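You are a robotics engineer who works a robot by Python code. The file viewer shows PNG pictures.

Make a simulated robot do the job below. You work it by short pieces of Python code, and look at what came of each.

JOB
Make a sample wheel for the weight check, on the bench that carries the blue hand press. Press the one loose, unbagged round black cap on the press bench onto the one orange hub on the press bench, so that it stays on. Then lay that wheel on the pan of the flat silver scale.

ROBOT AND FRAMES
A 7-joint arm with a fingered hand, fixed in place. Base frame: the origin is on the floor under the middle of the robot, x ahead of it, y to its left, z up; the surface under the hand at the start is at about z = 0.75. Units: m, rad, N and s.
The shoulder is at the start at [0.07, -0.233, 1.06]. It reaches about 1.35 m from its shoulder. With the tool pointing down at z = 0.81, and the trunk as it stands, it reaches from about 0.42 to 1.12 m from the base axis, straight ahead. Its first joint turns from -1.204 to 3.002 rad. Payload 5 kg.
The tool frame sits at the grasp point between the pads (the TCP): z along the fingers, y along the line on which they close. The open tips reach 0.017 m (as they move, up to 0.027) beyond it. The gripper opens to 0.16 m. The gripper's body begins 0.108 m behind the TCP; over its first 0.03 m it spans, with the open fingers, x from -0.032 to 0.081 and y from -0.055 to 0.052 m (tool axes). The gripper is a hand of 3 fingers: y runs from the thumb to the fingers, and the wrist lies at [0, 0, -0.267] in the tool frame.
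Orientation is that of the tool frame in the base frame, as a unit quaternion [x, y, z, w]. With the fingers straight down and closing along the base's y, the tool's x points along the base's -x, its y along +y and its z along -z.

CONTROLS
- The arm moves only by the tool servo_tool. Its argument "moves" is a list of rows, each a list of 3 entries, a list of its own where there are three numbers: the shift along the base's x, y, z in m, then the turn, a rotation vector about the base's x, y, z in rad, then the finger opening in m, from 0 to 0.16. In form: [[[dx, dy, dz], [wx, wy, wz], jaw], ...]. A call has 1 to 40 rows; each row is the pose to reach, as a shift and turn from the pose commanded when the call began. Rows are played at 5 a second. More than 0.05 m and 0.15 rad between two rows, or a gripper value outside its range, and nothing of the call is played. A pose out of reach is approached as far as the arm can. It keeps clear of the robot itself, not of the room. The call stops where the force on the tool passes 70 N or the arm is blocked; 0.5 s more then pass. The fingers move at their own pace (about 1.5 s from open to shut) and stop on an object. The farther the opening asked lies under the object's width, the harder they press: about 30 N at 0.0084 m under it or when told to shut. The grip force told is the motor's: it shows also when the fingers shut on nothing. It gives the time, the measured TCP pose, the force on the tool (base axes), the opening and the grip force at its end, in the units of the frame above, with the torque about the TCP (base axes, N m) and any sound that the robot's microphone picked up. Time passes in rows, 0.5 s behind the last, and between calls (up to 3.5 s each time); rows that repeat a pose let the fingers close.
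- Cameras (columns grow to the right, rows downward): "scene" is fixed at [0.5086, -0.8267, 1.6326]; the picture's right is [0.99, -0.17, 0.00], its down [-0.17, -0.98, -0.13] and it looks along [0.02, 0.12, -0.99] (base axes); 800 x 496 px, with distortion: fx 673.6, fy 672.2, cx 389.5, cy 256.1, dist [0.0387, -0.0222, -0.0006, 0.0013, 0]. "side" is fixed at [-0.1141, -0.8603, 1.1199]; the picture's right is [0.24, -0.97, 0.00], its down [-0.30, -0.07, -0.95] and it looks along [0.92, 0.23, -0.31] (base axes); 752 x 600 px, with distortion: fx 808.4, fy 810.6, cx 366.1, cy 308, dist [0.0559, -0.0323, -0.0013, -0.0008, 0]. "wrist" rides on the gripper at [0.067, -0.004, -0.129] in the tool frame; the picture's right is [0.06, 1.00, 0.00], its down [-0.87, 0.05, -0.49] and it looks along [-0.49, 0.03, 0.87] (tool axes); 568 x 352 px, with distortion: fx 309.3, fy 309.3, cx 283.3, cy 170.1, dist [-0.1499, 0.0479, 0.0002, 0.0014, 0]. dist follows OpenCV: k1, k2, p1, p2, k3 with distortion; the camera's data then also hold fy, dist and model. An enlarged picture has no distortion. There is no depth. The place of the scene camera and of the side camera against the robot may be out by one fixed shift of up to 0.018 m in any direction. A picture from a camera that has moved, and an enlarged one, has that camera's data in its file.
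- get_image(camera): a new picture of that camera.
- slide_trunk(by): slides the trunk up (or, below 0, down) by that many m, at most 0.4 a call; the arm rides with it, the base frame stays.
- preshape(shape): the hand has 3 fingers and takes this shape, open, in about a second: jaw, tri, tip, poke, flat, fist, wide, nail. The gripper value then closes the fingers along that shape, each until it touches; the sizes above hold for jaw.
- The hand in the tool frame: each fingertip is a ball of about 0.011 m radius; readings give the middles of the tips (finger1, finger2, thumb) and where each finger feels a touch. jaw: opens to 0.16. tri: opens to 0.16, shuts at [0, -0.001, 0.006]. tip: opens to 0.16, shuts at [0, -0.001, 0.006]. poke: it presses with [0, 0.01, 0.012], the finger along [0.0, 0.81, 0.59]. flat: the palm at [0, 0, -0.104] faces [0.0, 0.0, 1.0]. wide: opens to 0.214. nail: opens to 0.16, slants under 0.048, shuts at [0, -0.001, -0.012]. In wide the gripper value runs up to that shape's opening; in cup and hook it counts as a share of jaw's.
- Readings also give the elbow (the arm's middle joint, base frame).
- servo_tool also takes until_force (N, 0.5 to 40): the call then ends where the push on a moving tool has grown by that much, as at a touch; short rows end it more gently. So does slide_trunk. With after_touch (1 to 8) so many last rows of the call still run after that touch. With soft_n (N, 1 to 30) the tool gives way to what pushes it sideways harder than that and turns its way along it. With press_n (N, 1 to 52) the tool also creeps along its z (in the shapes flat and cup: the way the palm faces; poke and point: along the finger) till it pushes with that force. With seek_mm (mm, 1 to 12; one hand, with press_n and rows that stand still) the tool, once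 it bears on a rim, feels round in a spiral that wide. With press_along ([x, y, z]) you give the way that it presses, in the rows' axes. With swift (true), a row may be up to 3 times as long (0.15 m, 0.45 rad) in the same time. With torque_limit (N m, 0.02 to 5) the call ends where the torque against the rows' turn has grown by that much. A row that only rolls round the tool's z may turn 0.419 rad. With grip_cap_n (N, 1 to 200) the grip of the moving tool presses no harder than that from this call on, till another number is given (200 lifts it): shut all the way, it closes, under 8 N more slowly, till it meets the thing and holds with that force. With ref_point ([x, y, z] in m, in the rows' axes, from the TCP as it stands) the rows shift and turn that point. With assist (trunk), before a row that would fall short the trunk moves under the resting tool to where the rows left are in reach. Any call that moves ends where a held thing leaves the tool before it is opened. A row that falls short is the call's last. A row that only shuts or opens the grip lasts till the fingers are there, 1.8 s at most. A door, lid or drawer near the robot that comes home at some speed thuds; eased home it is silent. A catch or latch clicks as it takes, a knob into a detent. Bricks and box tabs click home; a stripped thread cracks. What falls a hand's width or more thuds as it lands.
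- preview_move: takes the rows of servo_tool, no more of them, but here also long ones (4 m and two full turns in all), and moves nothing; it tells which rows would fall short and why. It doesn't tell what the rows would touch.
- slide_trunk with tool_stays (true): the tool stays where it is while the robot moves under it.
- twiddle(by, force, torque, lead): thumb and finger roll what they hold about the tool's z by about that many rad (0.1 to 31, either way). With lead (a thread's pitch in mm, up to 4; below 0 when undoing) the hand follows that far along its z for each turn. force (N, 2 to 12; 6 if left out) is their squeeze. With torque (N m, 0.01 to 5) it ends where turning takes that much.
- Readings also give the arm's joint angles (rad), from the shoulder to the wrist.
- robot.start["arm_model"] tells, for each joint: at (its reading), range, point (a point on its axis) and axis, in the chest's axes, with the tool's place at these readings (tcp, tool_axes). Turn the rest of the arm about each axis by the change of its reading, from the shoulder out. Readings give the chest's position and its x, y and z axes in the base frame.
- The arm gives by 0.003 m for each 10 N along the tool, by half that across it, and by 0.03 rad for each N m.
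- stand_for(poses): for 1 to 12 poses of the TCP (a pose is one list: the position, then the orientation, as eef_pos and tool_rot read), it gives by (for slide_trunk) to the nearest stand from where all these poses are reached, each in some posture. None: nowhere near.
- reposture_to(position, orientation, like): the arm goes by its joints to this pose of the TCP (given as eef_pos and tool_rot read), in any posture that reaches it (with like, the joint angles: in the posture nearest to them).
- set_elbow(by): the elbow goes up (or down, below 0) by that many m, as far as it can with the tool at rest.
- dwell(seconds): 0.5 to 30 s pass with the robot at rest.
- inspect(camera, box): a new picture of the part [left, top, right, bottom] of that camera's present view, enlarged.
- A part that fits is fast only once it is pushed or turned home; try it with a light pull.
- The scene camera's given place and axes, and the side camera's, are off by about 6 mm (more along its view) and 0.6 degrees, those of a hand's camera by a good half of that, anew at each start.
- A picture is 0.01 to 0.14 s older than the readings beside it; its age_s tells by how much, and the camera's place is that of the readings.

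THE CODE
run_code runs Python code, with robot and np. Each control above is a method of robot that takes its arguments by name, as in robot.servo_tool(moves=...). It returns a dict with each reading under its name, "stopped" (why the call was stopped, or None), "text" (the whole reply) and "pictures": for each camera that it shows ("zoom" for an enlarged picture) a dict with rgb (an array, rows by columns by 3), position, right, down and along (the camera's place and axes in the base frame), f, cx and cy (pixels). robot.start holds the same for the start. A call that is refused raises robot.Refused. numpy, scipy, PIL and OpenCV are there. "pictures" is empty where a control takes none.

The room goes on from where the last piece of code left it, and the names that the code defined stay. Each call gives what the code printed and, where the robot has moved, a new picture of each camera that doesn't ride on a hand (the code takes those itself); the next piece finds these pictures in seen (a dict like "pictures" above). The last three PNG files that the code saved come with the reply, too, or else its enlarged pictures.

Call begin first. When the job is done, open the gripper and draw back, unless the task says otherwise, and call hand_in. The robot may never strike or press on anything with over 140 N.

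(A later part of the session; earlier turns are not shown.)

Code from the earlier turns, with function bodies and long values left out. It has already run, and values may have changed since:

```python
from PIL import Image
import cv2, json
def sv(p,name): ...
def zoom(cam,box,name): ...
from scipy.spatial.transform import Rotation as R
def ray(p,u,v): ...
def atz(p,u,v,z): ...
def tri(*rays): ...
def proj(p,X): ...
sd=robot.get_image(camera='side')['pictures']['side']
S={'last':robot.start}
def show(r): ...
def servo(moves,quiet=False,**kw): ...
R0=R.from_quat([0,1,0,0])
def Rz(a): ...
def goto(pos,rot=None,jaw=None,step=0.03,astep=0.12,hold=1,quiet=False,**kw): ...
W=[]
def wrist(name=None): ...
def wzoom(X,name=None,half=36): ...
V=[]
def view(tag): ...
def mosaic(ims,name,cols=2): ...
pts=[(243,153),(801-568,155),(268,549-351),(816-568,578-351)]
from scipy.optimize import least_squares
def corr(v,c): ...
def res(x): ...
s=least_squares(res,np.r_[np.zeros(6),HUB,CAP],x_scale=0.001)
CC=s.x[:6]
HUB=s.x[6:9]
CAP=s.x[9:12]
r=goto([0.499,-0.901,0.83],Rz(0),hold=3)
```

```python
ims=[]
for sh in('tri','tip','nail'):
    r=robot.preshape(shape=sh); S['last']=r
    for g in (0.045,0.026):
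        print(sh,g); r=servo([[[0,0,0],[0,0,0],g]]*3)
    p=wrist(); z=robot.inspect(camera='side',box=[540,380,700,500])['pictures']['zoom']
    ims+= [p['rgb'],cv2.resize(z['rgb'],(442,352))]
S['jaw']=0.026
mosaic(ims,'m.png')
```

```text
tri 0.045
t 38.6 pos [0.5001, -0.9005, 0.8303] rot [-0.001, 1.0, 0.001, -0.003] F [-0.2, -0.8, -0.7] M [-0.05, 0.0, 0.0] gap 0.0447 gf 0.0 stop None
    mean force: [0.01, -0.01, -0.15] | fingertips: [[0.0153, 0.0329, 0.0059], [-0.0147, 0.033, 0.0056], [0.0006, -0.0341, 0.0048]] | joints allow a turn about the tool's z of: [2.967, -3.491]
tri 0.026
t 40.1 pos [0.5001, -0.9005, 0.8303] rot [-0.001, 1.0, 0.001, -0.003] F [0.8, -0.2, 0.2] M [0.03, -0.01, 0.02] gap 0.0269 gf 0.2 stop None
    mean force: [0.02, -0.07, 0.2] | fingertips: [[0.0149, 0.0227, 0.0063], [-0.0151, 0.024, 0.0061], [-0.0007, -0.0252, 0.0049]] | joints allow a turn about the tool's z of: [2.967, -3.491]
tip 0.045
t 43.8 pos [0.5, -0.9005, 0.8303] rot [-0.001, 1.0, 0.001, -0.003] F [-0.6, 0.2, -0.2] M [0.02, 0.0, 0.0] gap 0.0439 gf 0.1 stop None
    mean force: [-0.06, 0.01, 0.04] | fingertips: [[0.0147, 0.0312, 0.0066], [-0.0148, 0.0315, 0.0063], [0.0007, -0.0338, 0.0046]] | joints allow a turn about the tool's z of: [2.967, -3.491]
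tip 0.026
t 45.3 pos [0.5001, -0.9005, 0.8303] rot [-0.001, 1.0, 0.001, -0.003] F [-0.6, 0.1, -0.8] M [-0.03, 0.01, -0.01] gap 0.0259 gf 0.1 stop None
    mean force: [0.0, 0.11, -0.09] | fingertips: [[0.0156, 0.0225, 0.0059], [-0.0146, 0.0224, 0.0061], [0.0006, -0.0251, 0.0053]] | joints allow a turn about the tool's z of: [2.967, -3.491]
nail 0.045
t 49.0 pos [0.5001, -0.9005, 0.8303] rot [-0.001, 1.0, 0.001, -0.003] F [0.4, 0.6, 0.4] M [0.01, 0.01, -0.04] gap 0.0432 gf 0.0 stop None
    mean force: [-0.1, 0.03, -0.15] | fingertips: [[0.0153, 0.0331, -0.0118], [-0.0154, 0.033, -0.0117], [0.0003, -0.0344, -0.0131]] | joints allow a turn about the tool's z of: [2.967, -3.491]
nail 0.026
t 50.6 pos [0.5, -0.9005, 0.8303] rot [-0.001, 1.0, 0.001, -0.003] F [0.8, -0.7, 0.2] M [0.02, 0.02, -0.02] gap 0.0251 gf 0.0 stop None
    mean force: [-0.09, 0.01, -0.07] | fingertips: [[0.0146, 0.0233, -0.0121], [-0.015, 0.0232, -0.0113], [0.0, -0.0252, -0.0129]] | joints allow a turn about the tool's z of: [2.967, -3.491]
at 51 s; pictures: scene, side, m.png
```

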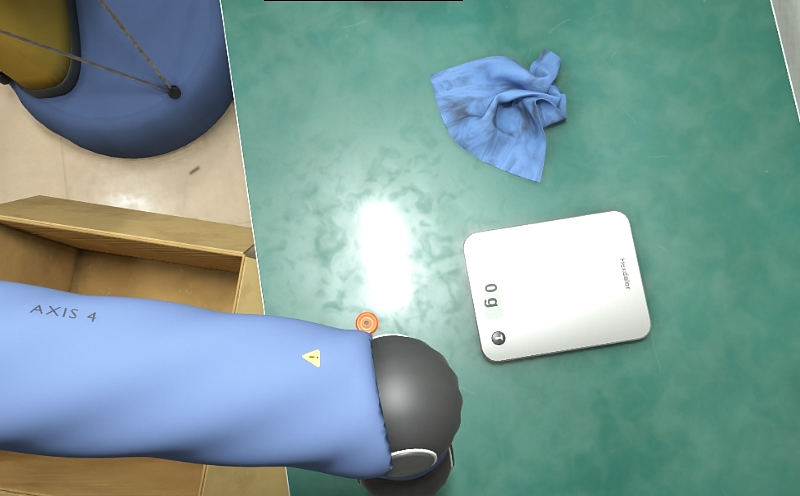

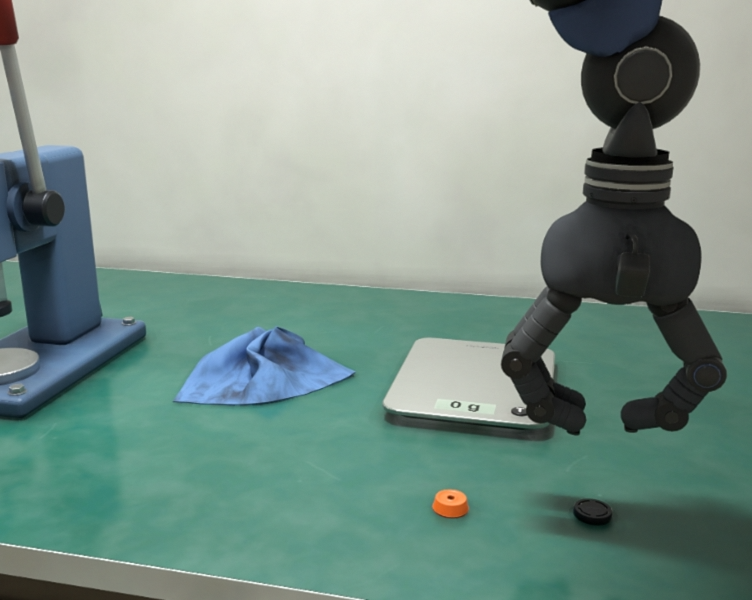

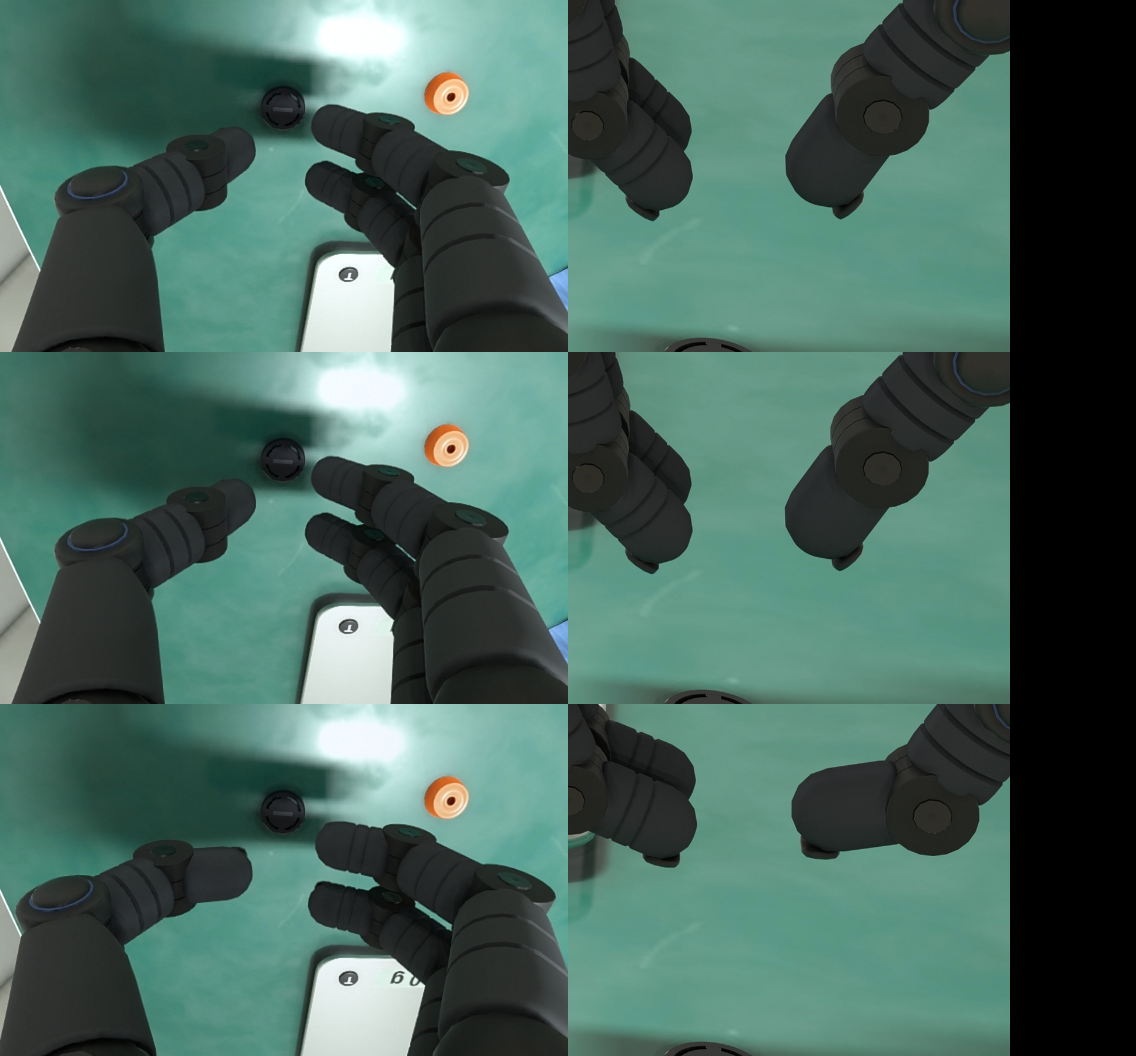

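```python
r=goto([0.500,-0.9012,0.80],R0,jaw=0.045,hold=3)
r=goto([0.500,-0.9012,0.767],R0,step=0.008,hold=2,until_force=4)
def look(X,tag=''):
    z=wzoom(X,half=50); Image.fromarray(z['rgb']).resize((1136,702),Image.BICUBIC).save('wz.png')
    u,v=proj(sd,X)[0]; u=int(u);v=int(v)
    s=robot.inspect(camera='side',box=[u-62,v-60,u+63,v+40])['pictures']['zoom']; sv(s,'sz.png')
    return z,s
z,s=look(CAP)
```

```text
t 51.9 pos [0.4994, -0.9026, 0.799] rot [0.0, 1.0, 0.001, 0.001] F [-0.1, -0.7, -0.1] M [0.02, 0.05, -0.06] gap 0.0472 gf 0.0 stop None
    mean force: [0.1, -0.25, -0.46] | fingertips: [[0.0144, 0.0327, -0.0102], [-0.0149, 0.0328, -0.0106], [0.0001, -0.0341, -0.012]] | joints allow a turn about the tool's z of: [2.967, -3.665]
t 53.8 pos [0.5003, -0.9019, 0.769] rot [0.002, 1.0, -0.003, 0.0] F [-0.2, -0.2, -0.4] M [-0.01, 0.01, -0.02] gap 0.0472 gf 0.0 stop None
    mean force: [0.0, -0.27, 0.03] | fingertips: [[0.0144, 0.0327, -0.0102], [-0.0149, 0.0328, -0.0106], [0.0001, -0.0341, -0.012]] | joints allow a turn about the tool's z of: [2.967, -3.665]
at 54 s; pictures: scene, side, wz.png, sz.png
```

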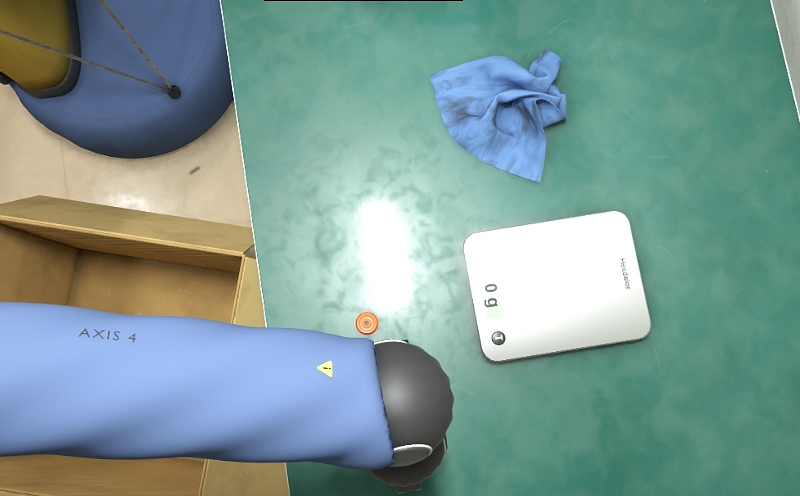

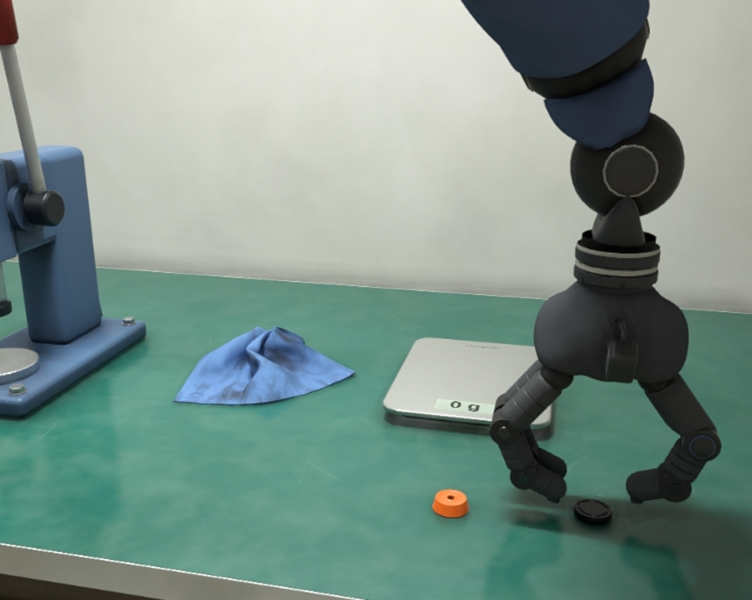

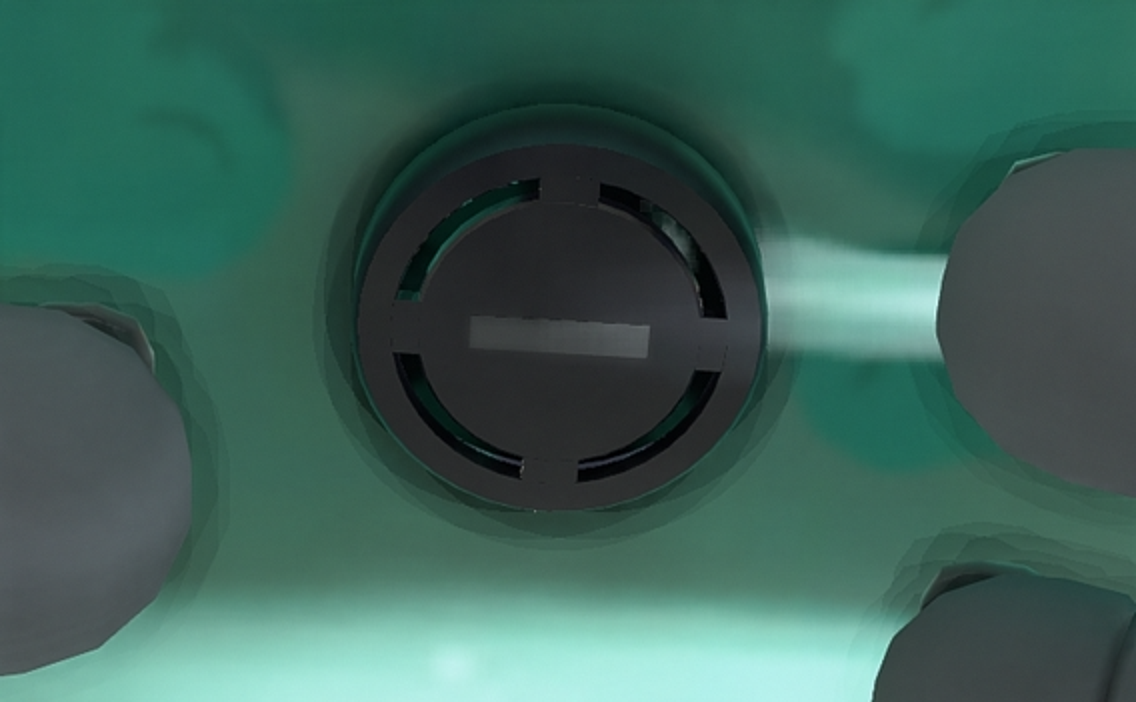

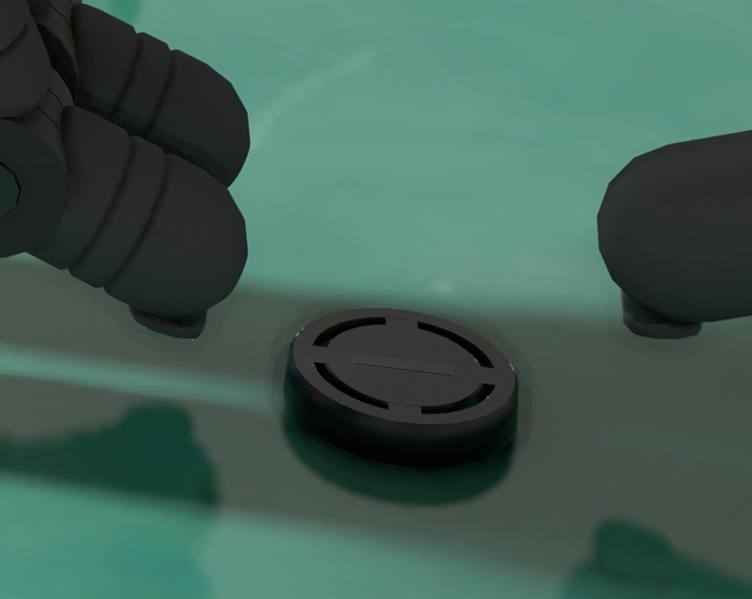

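```python
print(atz(corr(z,CC),559/2,337/2,0.758))
r=servo([[[0,0.0005,-0.002*i],[0,0,0],0.042] for i in range(1,13)],until_force=2.5)
S['jaw']=0.042
z,s=look(CAP)
```

```text
[ 0.499953   -0.89959079  0.758     ]
t 56.6 pos [0.5004, -0.9013, 0.7487] rot [0.0, 1.0, -0.002, -0.001] F [-0.3, -0.7, 0.2] M [-0.01, -0.03, 0.0] gap 0.0418 gf 0.0 stop stopped in row 12: the force on the tool changed by as much as was asked; the commanded pose now lies on the row's line, as far along as the tool got
    fingertips: [[0.0147, 0.0317, -0.012], [-0.0154, 0.0322, -0.0124], [-0.0006, -0.033, -0.0128]] | joints allow a turn about the tool's z of: [2.967, -3.665] | stopped in row 12: the force on the tool changed by as much as was asked; the commanded pose now lies on the row's line, as far along as the tool got
at 57 s; pictures: scene, side, wz.png, sz.png
```

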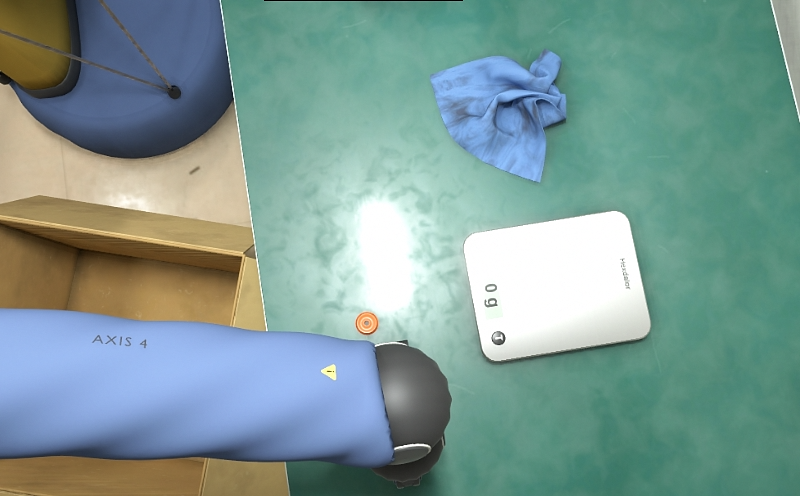

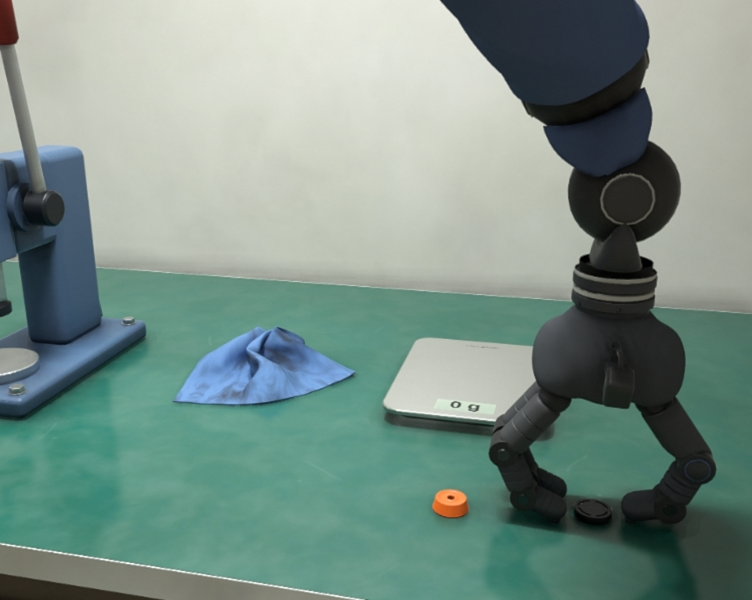

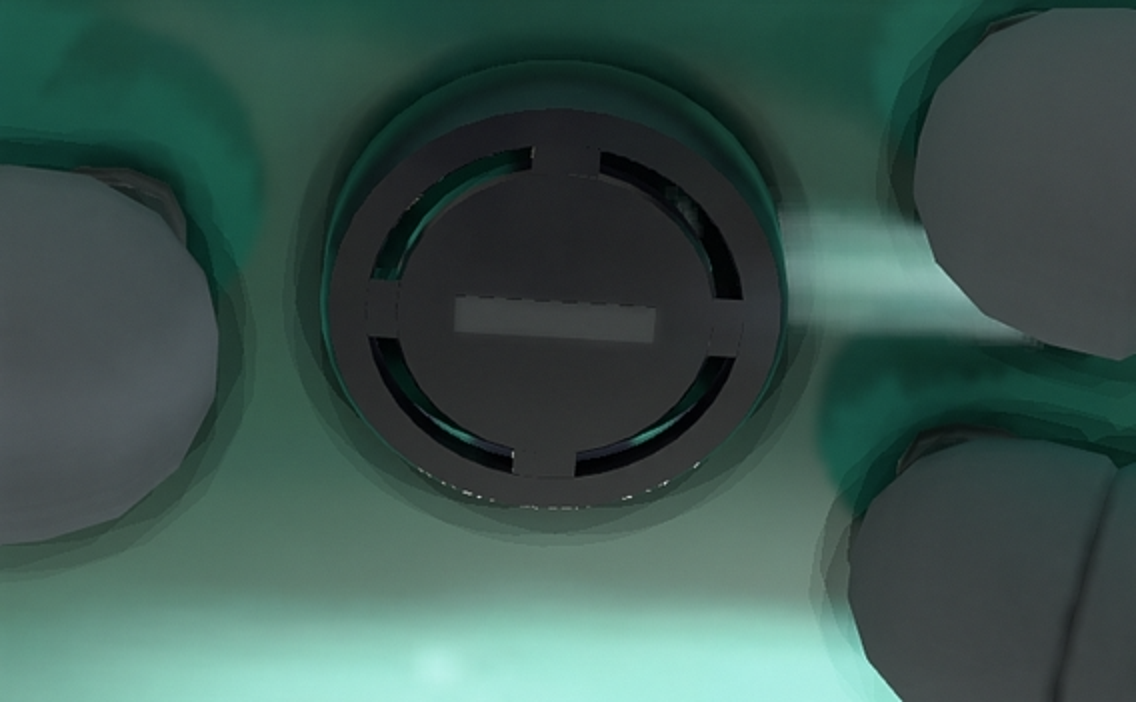

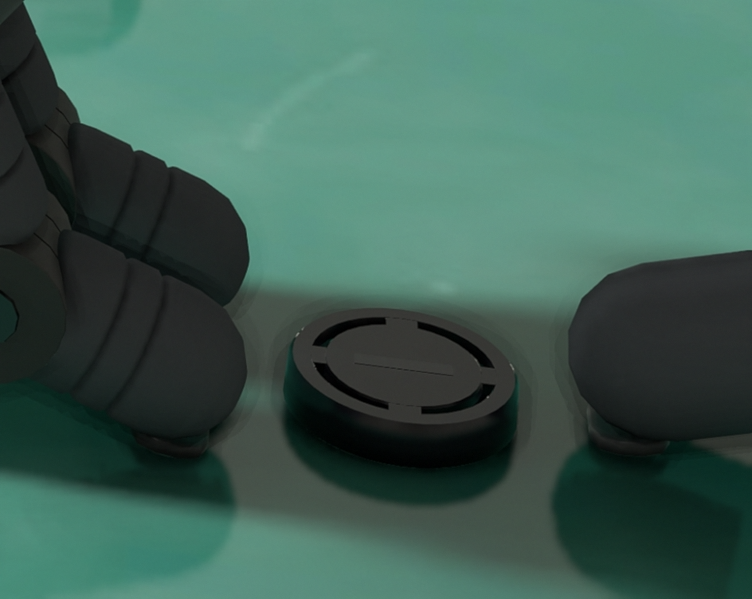

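```python
r=servo([[[0,0,0],[0,0,0],0.042]]*2+[[[0,0,0],[0,0,0],0.0]]*4,grip_cap_n=5,press_n=2)
S['jaw']=0.0
z,s=look(CAP)
```

```text
t 59.2 pos [0.5002, -0.9009, 0.7493] rot [0.0, 1.0, -0.002, -0.001] F [-0.6, -0.3, 3.0] M [0.03, -0.01, 0.0] gap 0.0213 gf 5.1 stop None
    mean force: [0.03, 0.2, 1.6] | fingertips: [[0.0145, 0.0198, -0.0115], [-0.0154, 0.0198, -0.0117], [-0.0001, -0.0223, -0.0135]] | touch: [[0.0097, 0.0145, -0.0024], [-0.011, 0.0151, -0.0016], [-0.0003, -0.0152, -0.0073]] | joints allow a turn about the tool's z of: [2.967, -3.665]
at 59 s; pictures: scene, side, wz.png, sz.png
```

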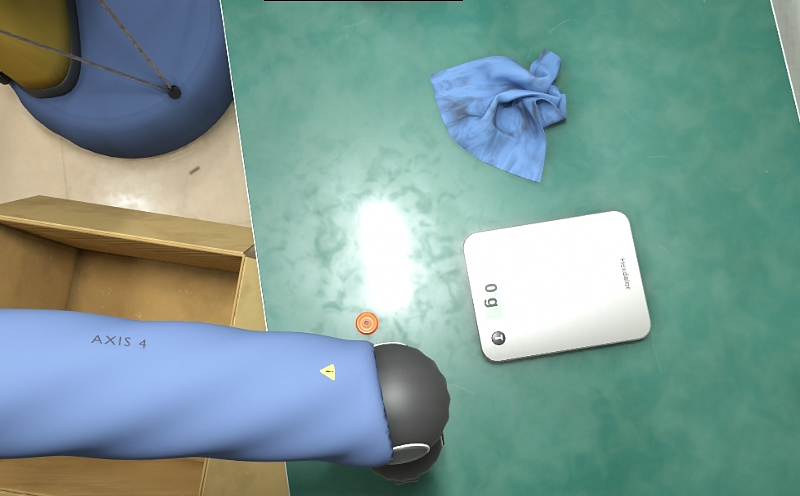

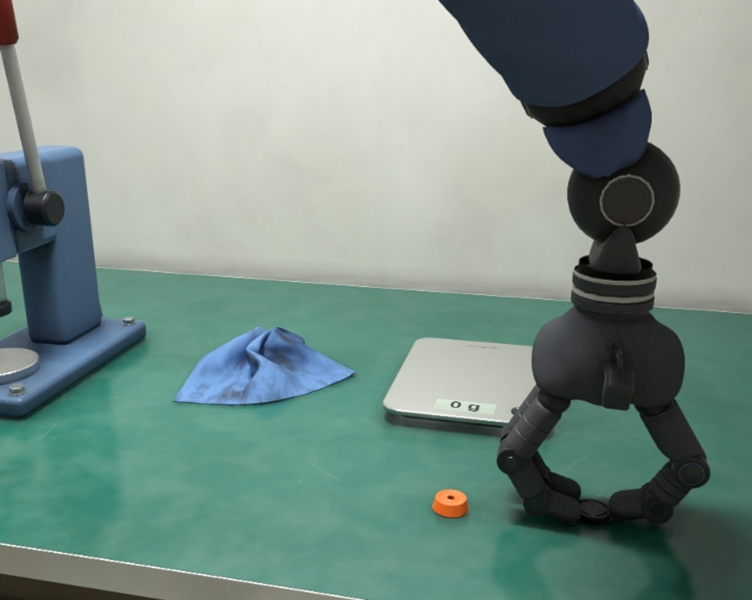

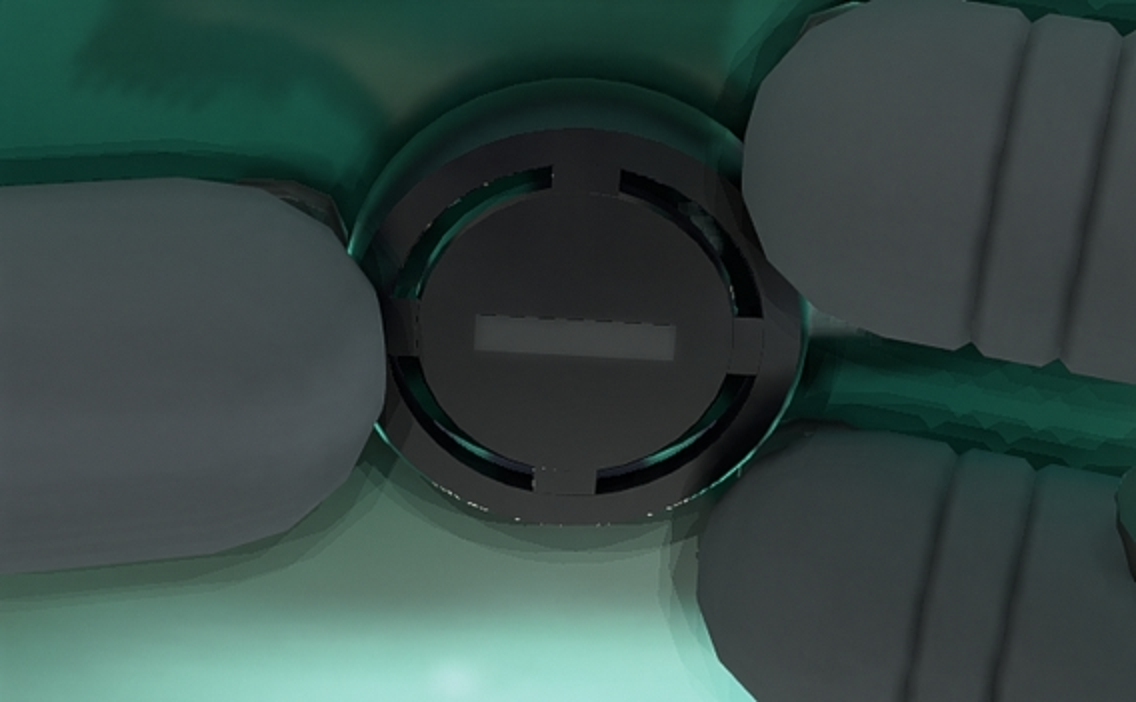

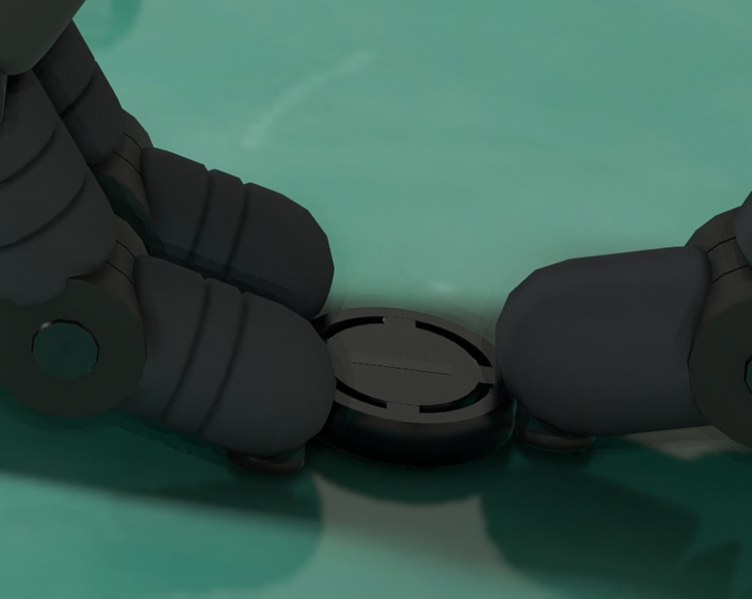

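```python
def tool2base(v):
    L=S['last']; return np.array(L['eef_pos'])+R.from_quat(L['tool_rot']).apply(v)
def base2tool(X,p=None):
    L=S['last']; e,q=(np.array(L['eef_pos']),L['tool_rot']) if p is None else (p['eef'],p['q'])
    return R.from_quat(q).inv().apply(np.array(X)-e)
c=atz(corr(z,CC),574/2,337/2,0.757); print(c,base2tool(c)); CT=base2tool(c)
r=servo([[[0,0,h],[0,0,0],0.0] for h in (0.001,0.002,0.004,0.008,0.014,0.020,0.025,0.025)])
z,s=look(tool2base(CT))
```

```text
[ 0.50074748 -0.89866761  0.757     ] [-0.00053207  0.00220157 -0.00770995]
t 61.0 pos [0.5015, -0.9002, 0.7734] rot [0.002, 1.0, -0.003, -0.001] F [1.0, 0.0, -0.1] M [0.0, 0.03, 0.03] gap 0.0209 gf 4.7 stop None
    fingertips: [[0.0145, 0.0198, -0.0115], [-0.0154, 0.0198, -0.0117], [-0.0001, -0.0223, -0.0135]] | touch: [[0.0092, 0.0139, -0.0022], [-0.0087, 0.0133, -0.0022], [-0.0004, -0.0152, -0.0067]] | joints allow a turn about the tool's z of: [2.967, -3.665]
at 61 s; pictures: scene, side, wz.png, sz.png
```

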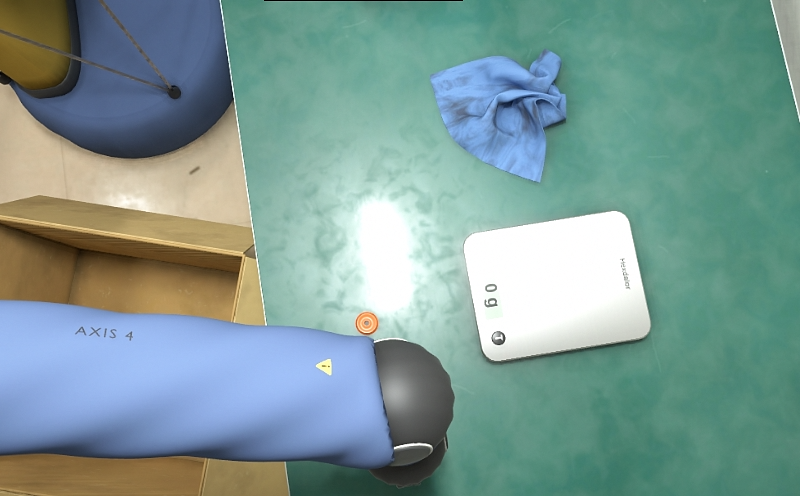

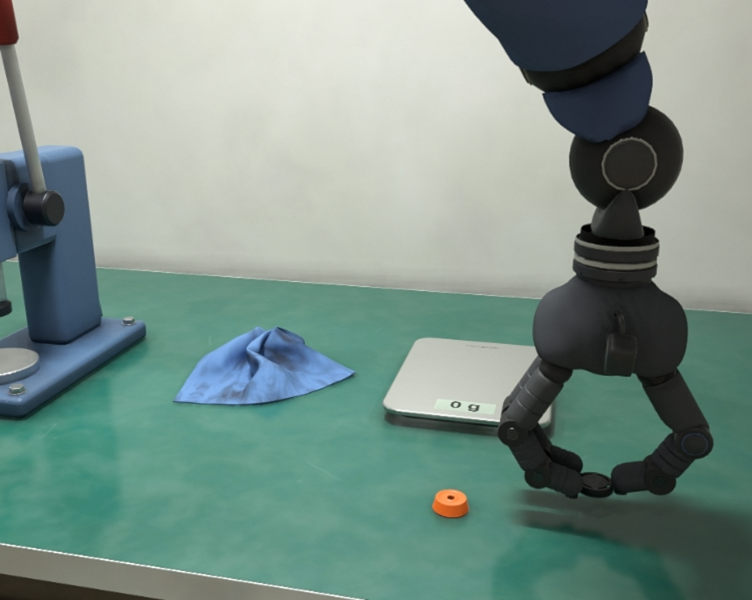

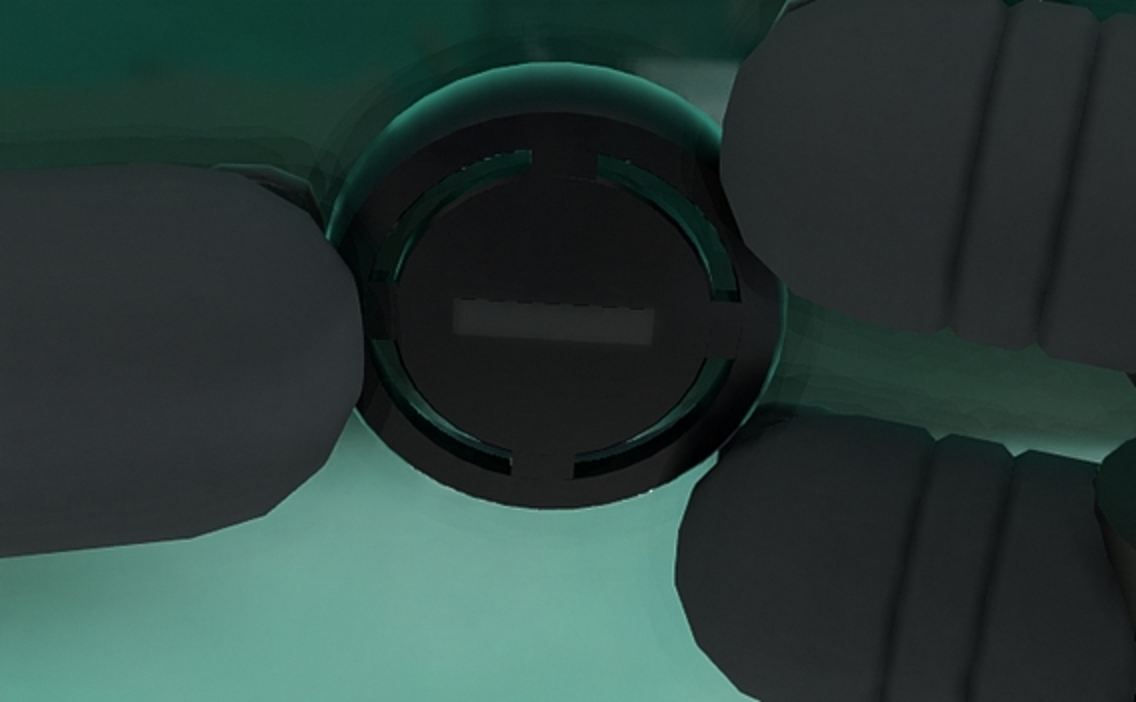

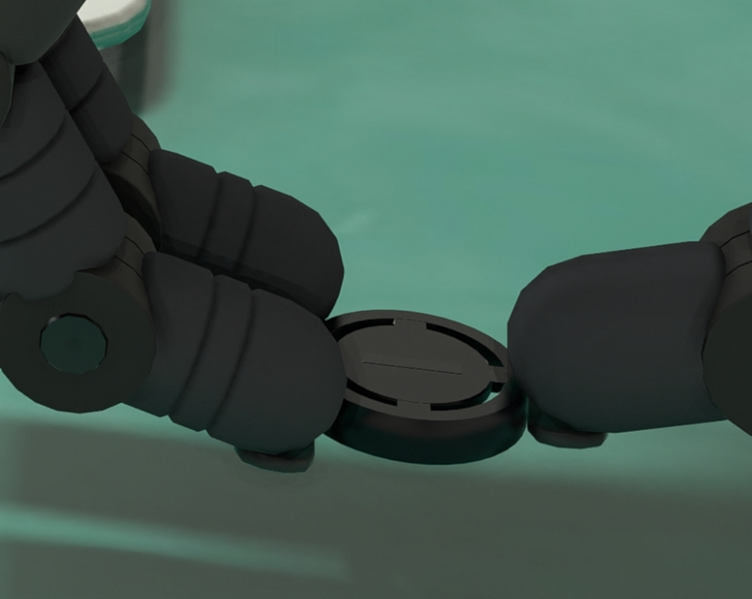

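```python
c=atz(corr(z,CC),553/2,321/2,z['eef'][2]+0.0077); CT=base2tool(c); print(CT)
r=goto([0.500,-0.900,0.815],R0,step=0.015,hold=0)
r=goto([0.4809,-0.7894,0.815],R0,step=0.02,hold=3)
z,s=look(HUB)
```

```text
[ 0.00057493  0.00148773 -0.00770794]
t 62.0 pos [0.4987, -0.8994, 0.815] rot [0.0, 1.0, 0.001, 0.0] F [-0.4, 0.1, -0.5] M [0.0, -0.02, -0.01] gap 0.0209 gf 4.8 stop None
    fingertips: [[0.0145, 0.0198, -0.0115], [-0.0154, 0.0198, -0.0117], [-0.0001, -0.0223, -0.0135]] | touch: [[0.0095, 0.0127, -0.0023], [-0.0081, 0.013, -0.0025], [-0.0003, -0.0154, -0.0073]] | joints allow a turn about the tool's z of: [2.967, -3.665]
t 63.4 pos [0.491, -0.8435, 0.8135] rot [0.0, 1.0, -0.001, 0.0] F [0.2, 0.1, -0.2] M [-0.03, 0.01, -0.02] gap 0.0069 gf 0.1 stop stopped in row 5: the held thing left the tool; the commanded pose is now the measured one
    fingertips: [[0.0149, 0.0143, -0.0121], [-0.0146, 0.0136, -0.0119], [0.0, -0.0163, -0.0132]] | joints allow a turn about the tool's z of: [2.967, -3.491] | stopped in row 5: the held thing left the tool; the commanded pose is now the measured one
at 64 s; pictures: scene, side, wz.png, sz.png
```

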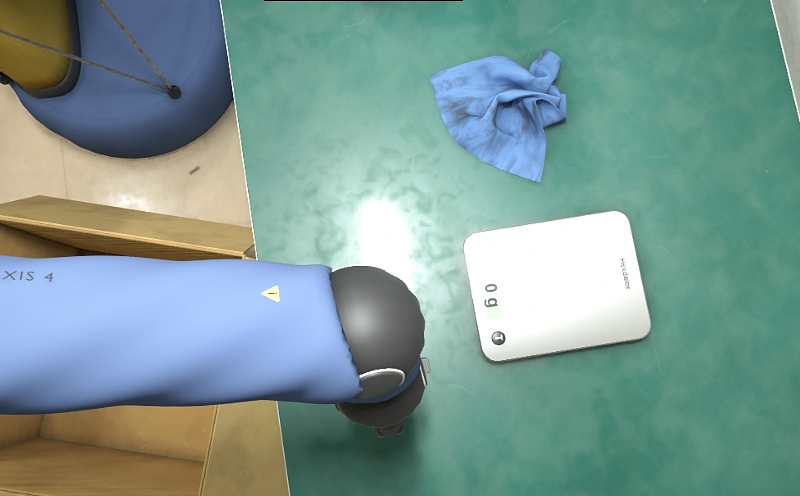

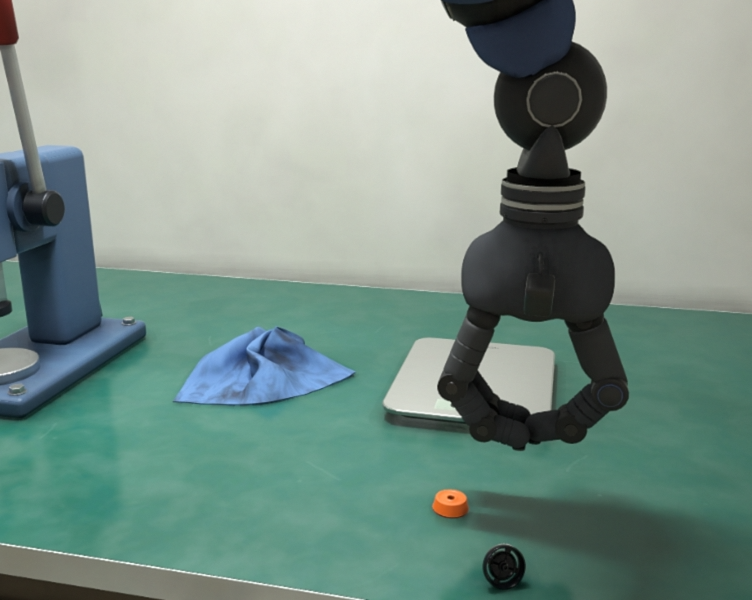

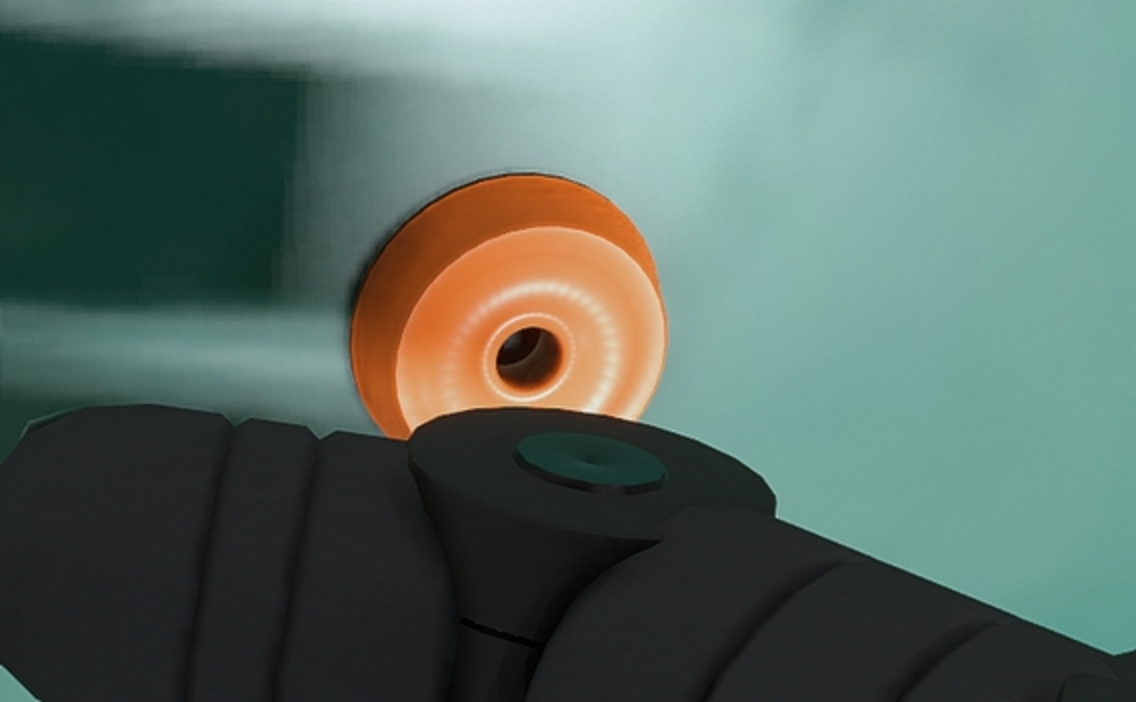

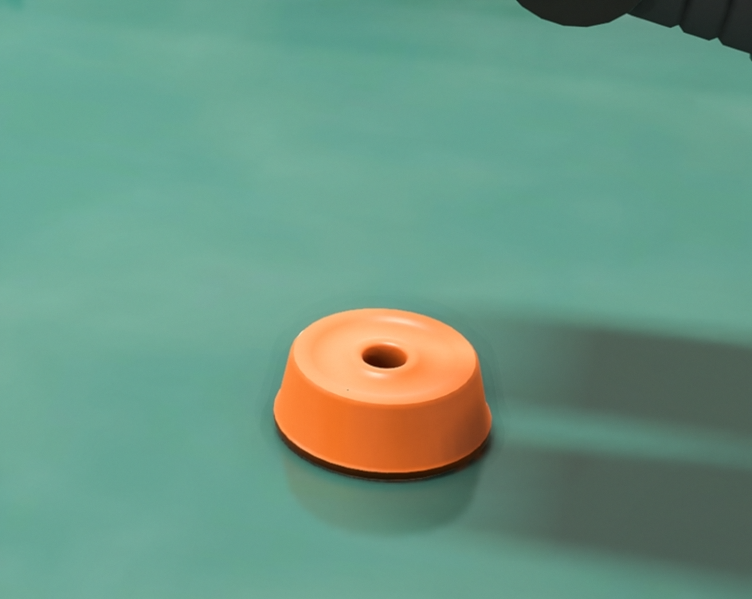

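```python
p=robot.get_image(camera='side')['pictures']['side']; sv(p,'s.png')
zoom('side',[440,500,565,600],'z1.png')
r=robot.get_image(camera='side'); print(r['text'])
print(atz(sd,504,567,0.765))
wrist('w.png')
```

```text
z1.png (599, 752, 3) {'f': 4885.4, 'cx': -444.7, 'cy': -1151.7}
taken
[ 0.39234254 -0.83876682  0.765     ]
at 65 s; pictures: s.png, z1.png, w.png
```

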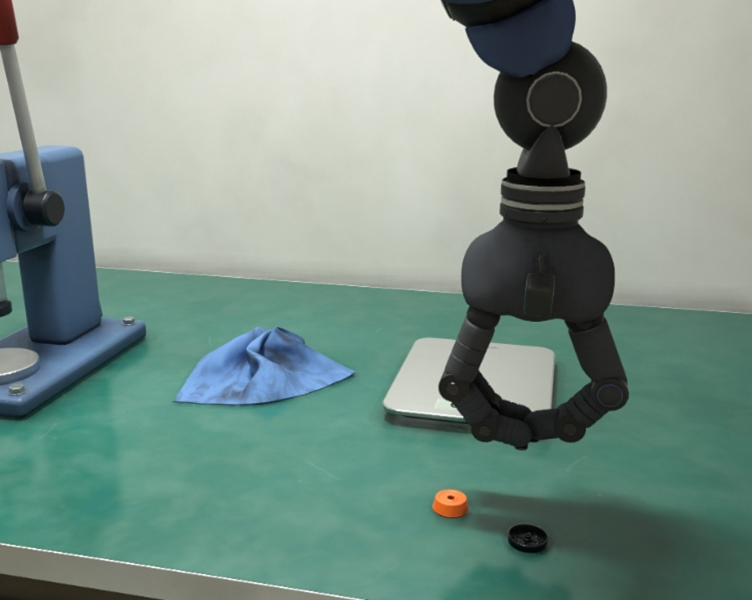

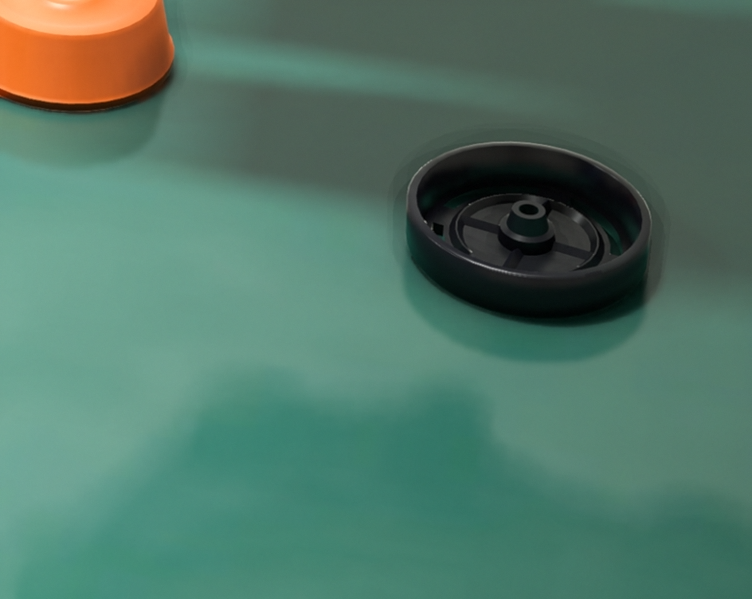

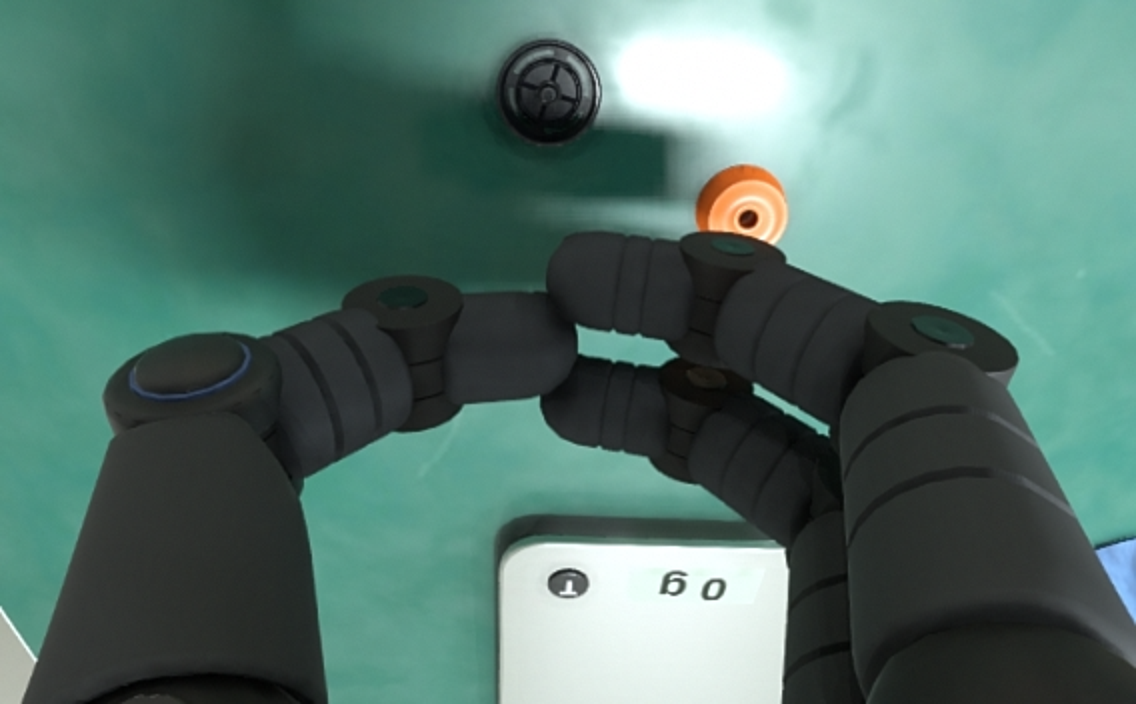

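```python
zc=zoom('side',[497,513,559,563],'z1.png')
zs=zoom('side',[470,380,580,460],'z2.png')
CAP=atz(corr(W[-1],CC),548/2,94/2,0.756); print(CAP)
z=wzoom(CAP,half=36); Image.fromarray(z['rgb']).resize((1136,702),Image.BICUBIC).save('wz.png')
```

```text
z1.png (599, 752, 3) {'f': 9770.9, 'cx': -1571.7, 'cy': -2460.3}
z2.png (599, 752, 3) {'f': 5549.6, 'cx': -711.9, 'cy': -465.7}
[ 0.44956887 -0.85220856  0.756     ]
at 65 s; pictures: z1.png, z2.png, wz.png
```

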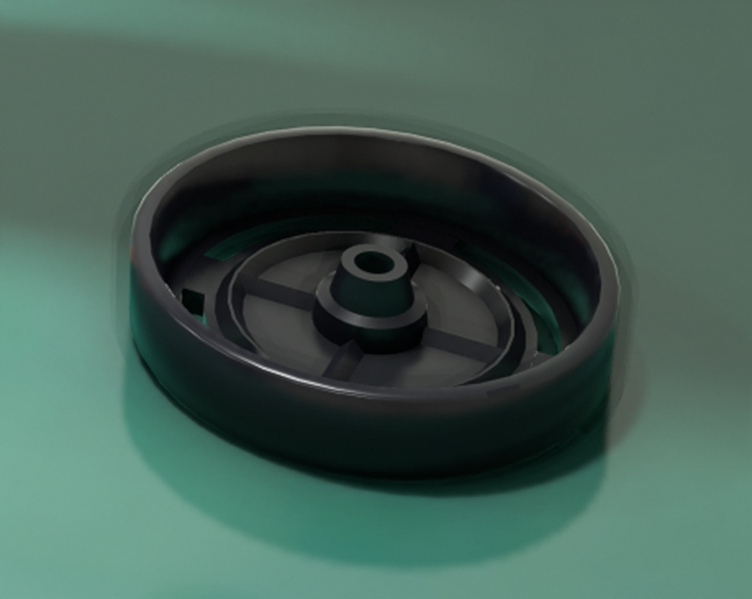

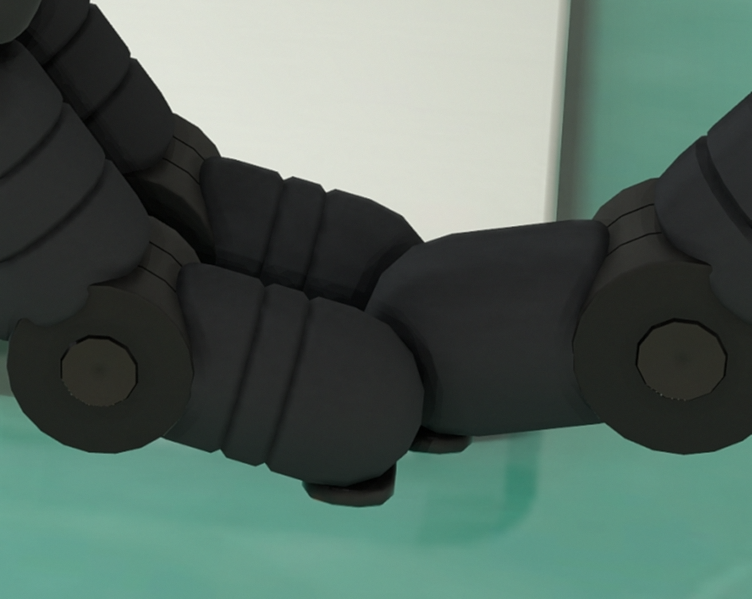

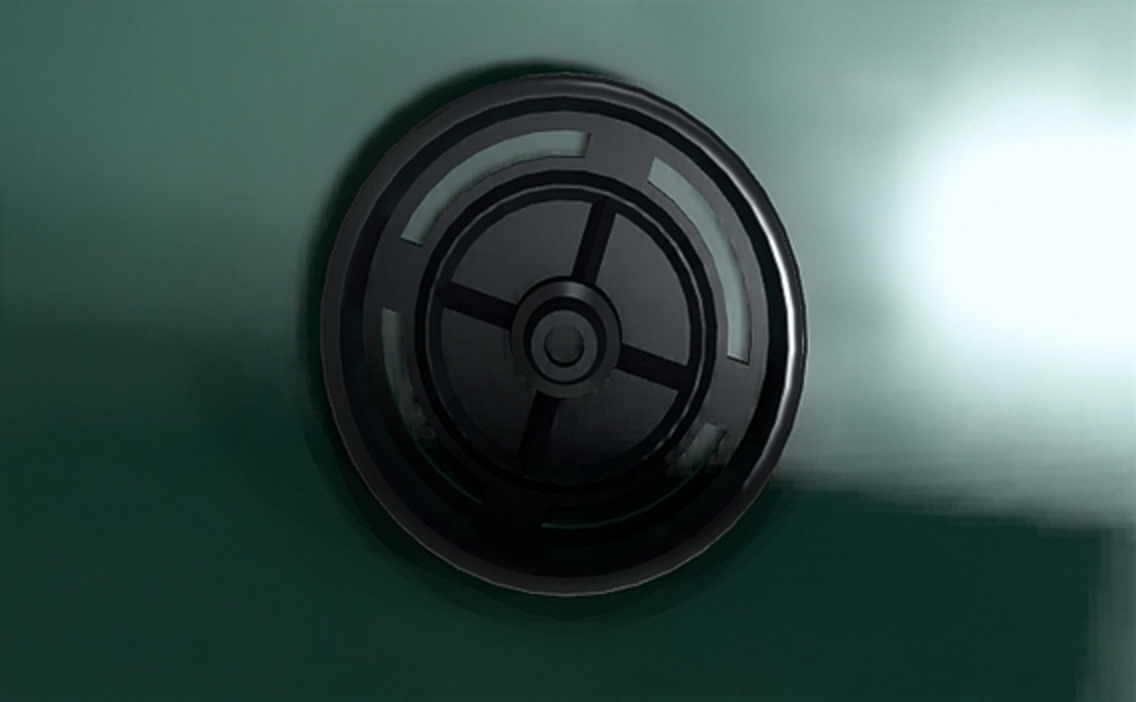

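```python
r=goto([0.50,-0.84,0.93],R0,jaw=0.10,hold=3)
zs=zoom('side',[470,380,580,460],'z2.png')
zs2=zoom('side',[370,375,480,455],'z1.png')
p=wrist()
z=robot.inspect(camera='wrist',box=[230,130,440,260])['pictures']['zoom']; z['eef']=p['eef']; z['q']=p['q']; Image.fromarray(z['rgb']).resize((1136,702),Image.BICUBIC).save('wz.png'); zw=z
```

```text
t 66.4 pos [0.5005, -0.8415, 0.931] rot [0.0, 1.0, -0.001, 0.0] F [-0.8, 0.1, -1.0] M [0.01, 0.03, -0.03] gap 0.0981 gf 0.1 stop None
    mean force: [0.53, -0.19, 0.31] | fingertips: [[0.0143, 0.0598, 0.0056], [-0.0149, 0.0603, 0.0072], [-0.0003, -0.0618, 0.0049]] | joints allow a turn about the tool's z of: [2.967, -3.316]
z2.png (599, 752, 3) {'f': 5549.6, 'cx': -711.9, 'cy': -465.7}
z1.png (599, 752, 3) {'f': 5533.2, 'cx': -26.9, 'cy': -430.3}
at 66 s; pictures: scene, side, z2.png, z1.png, wz.png
```

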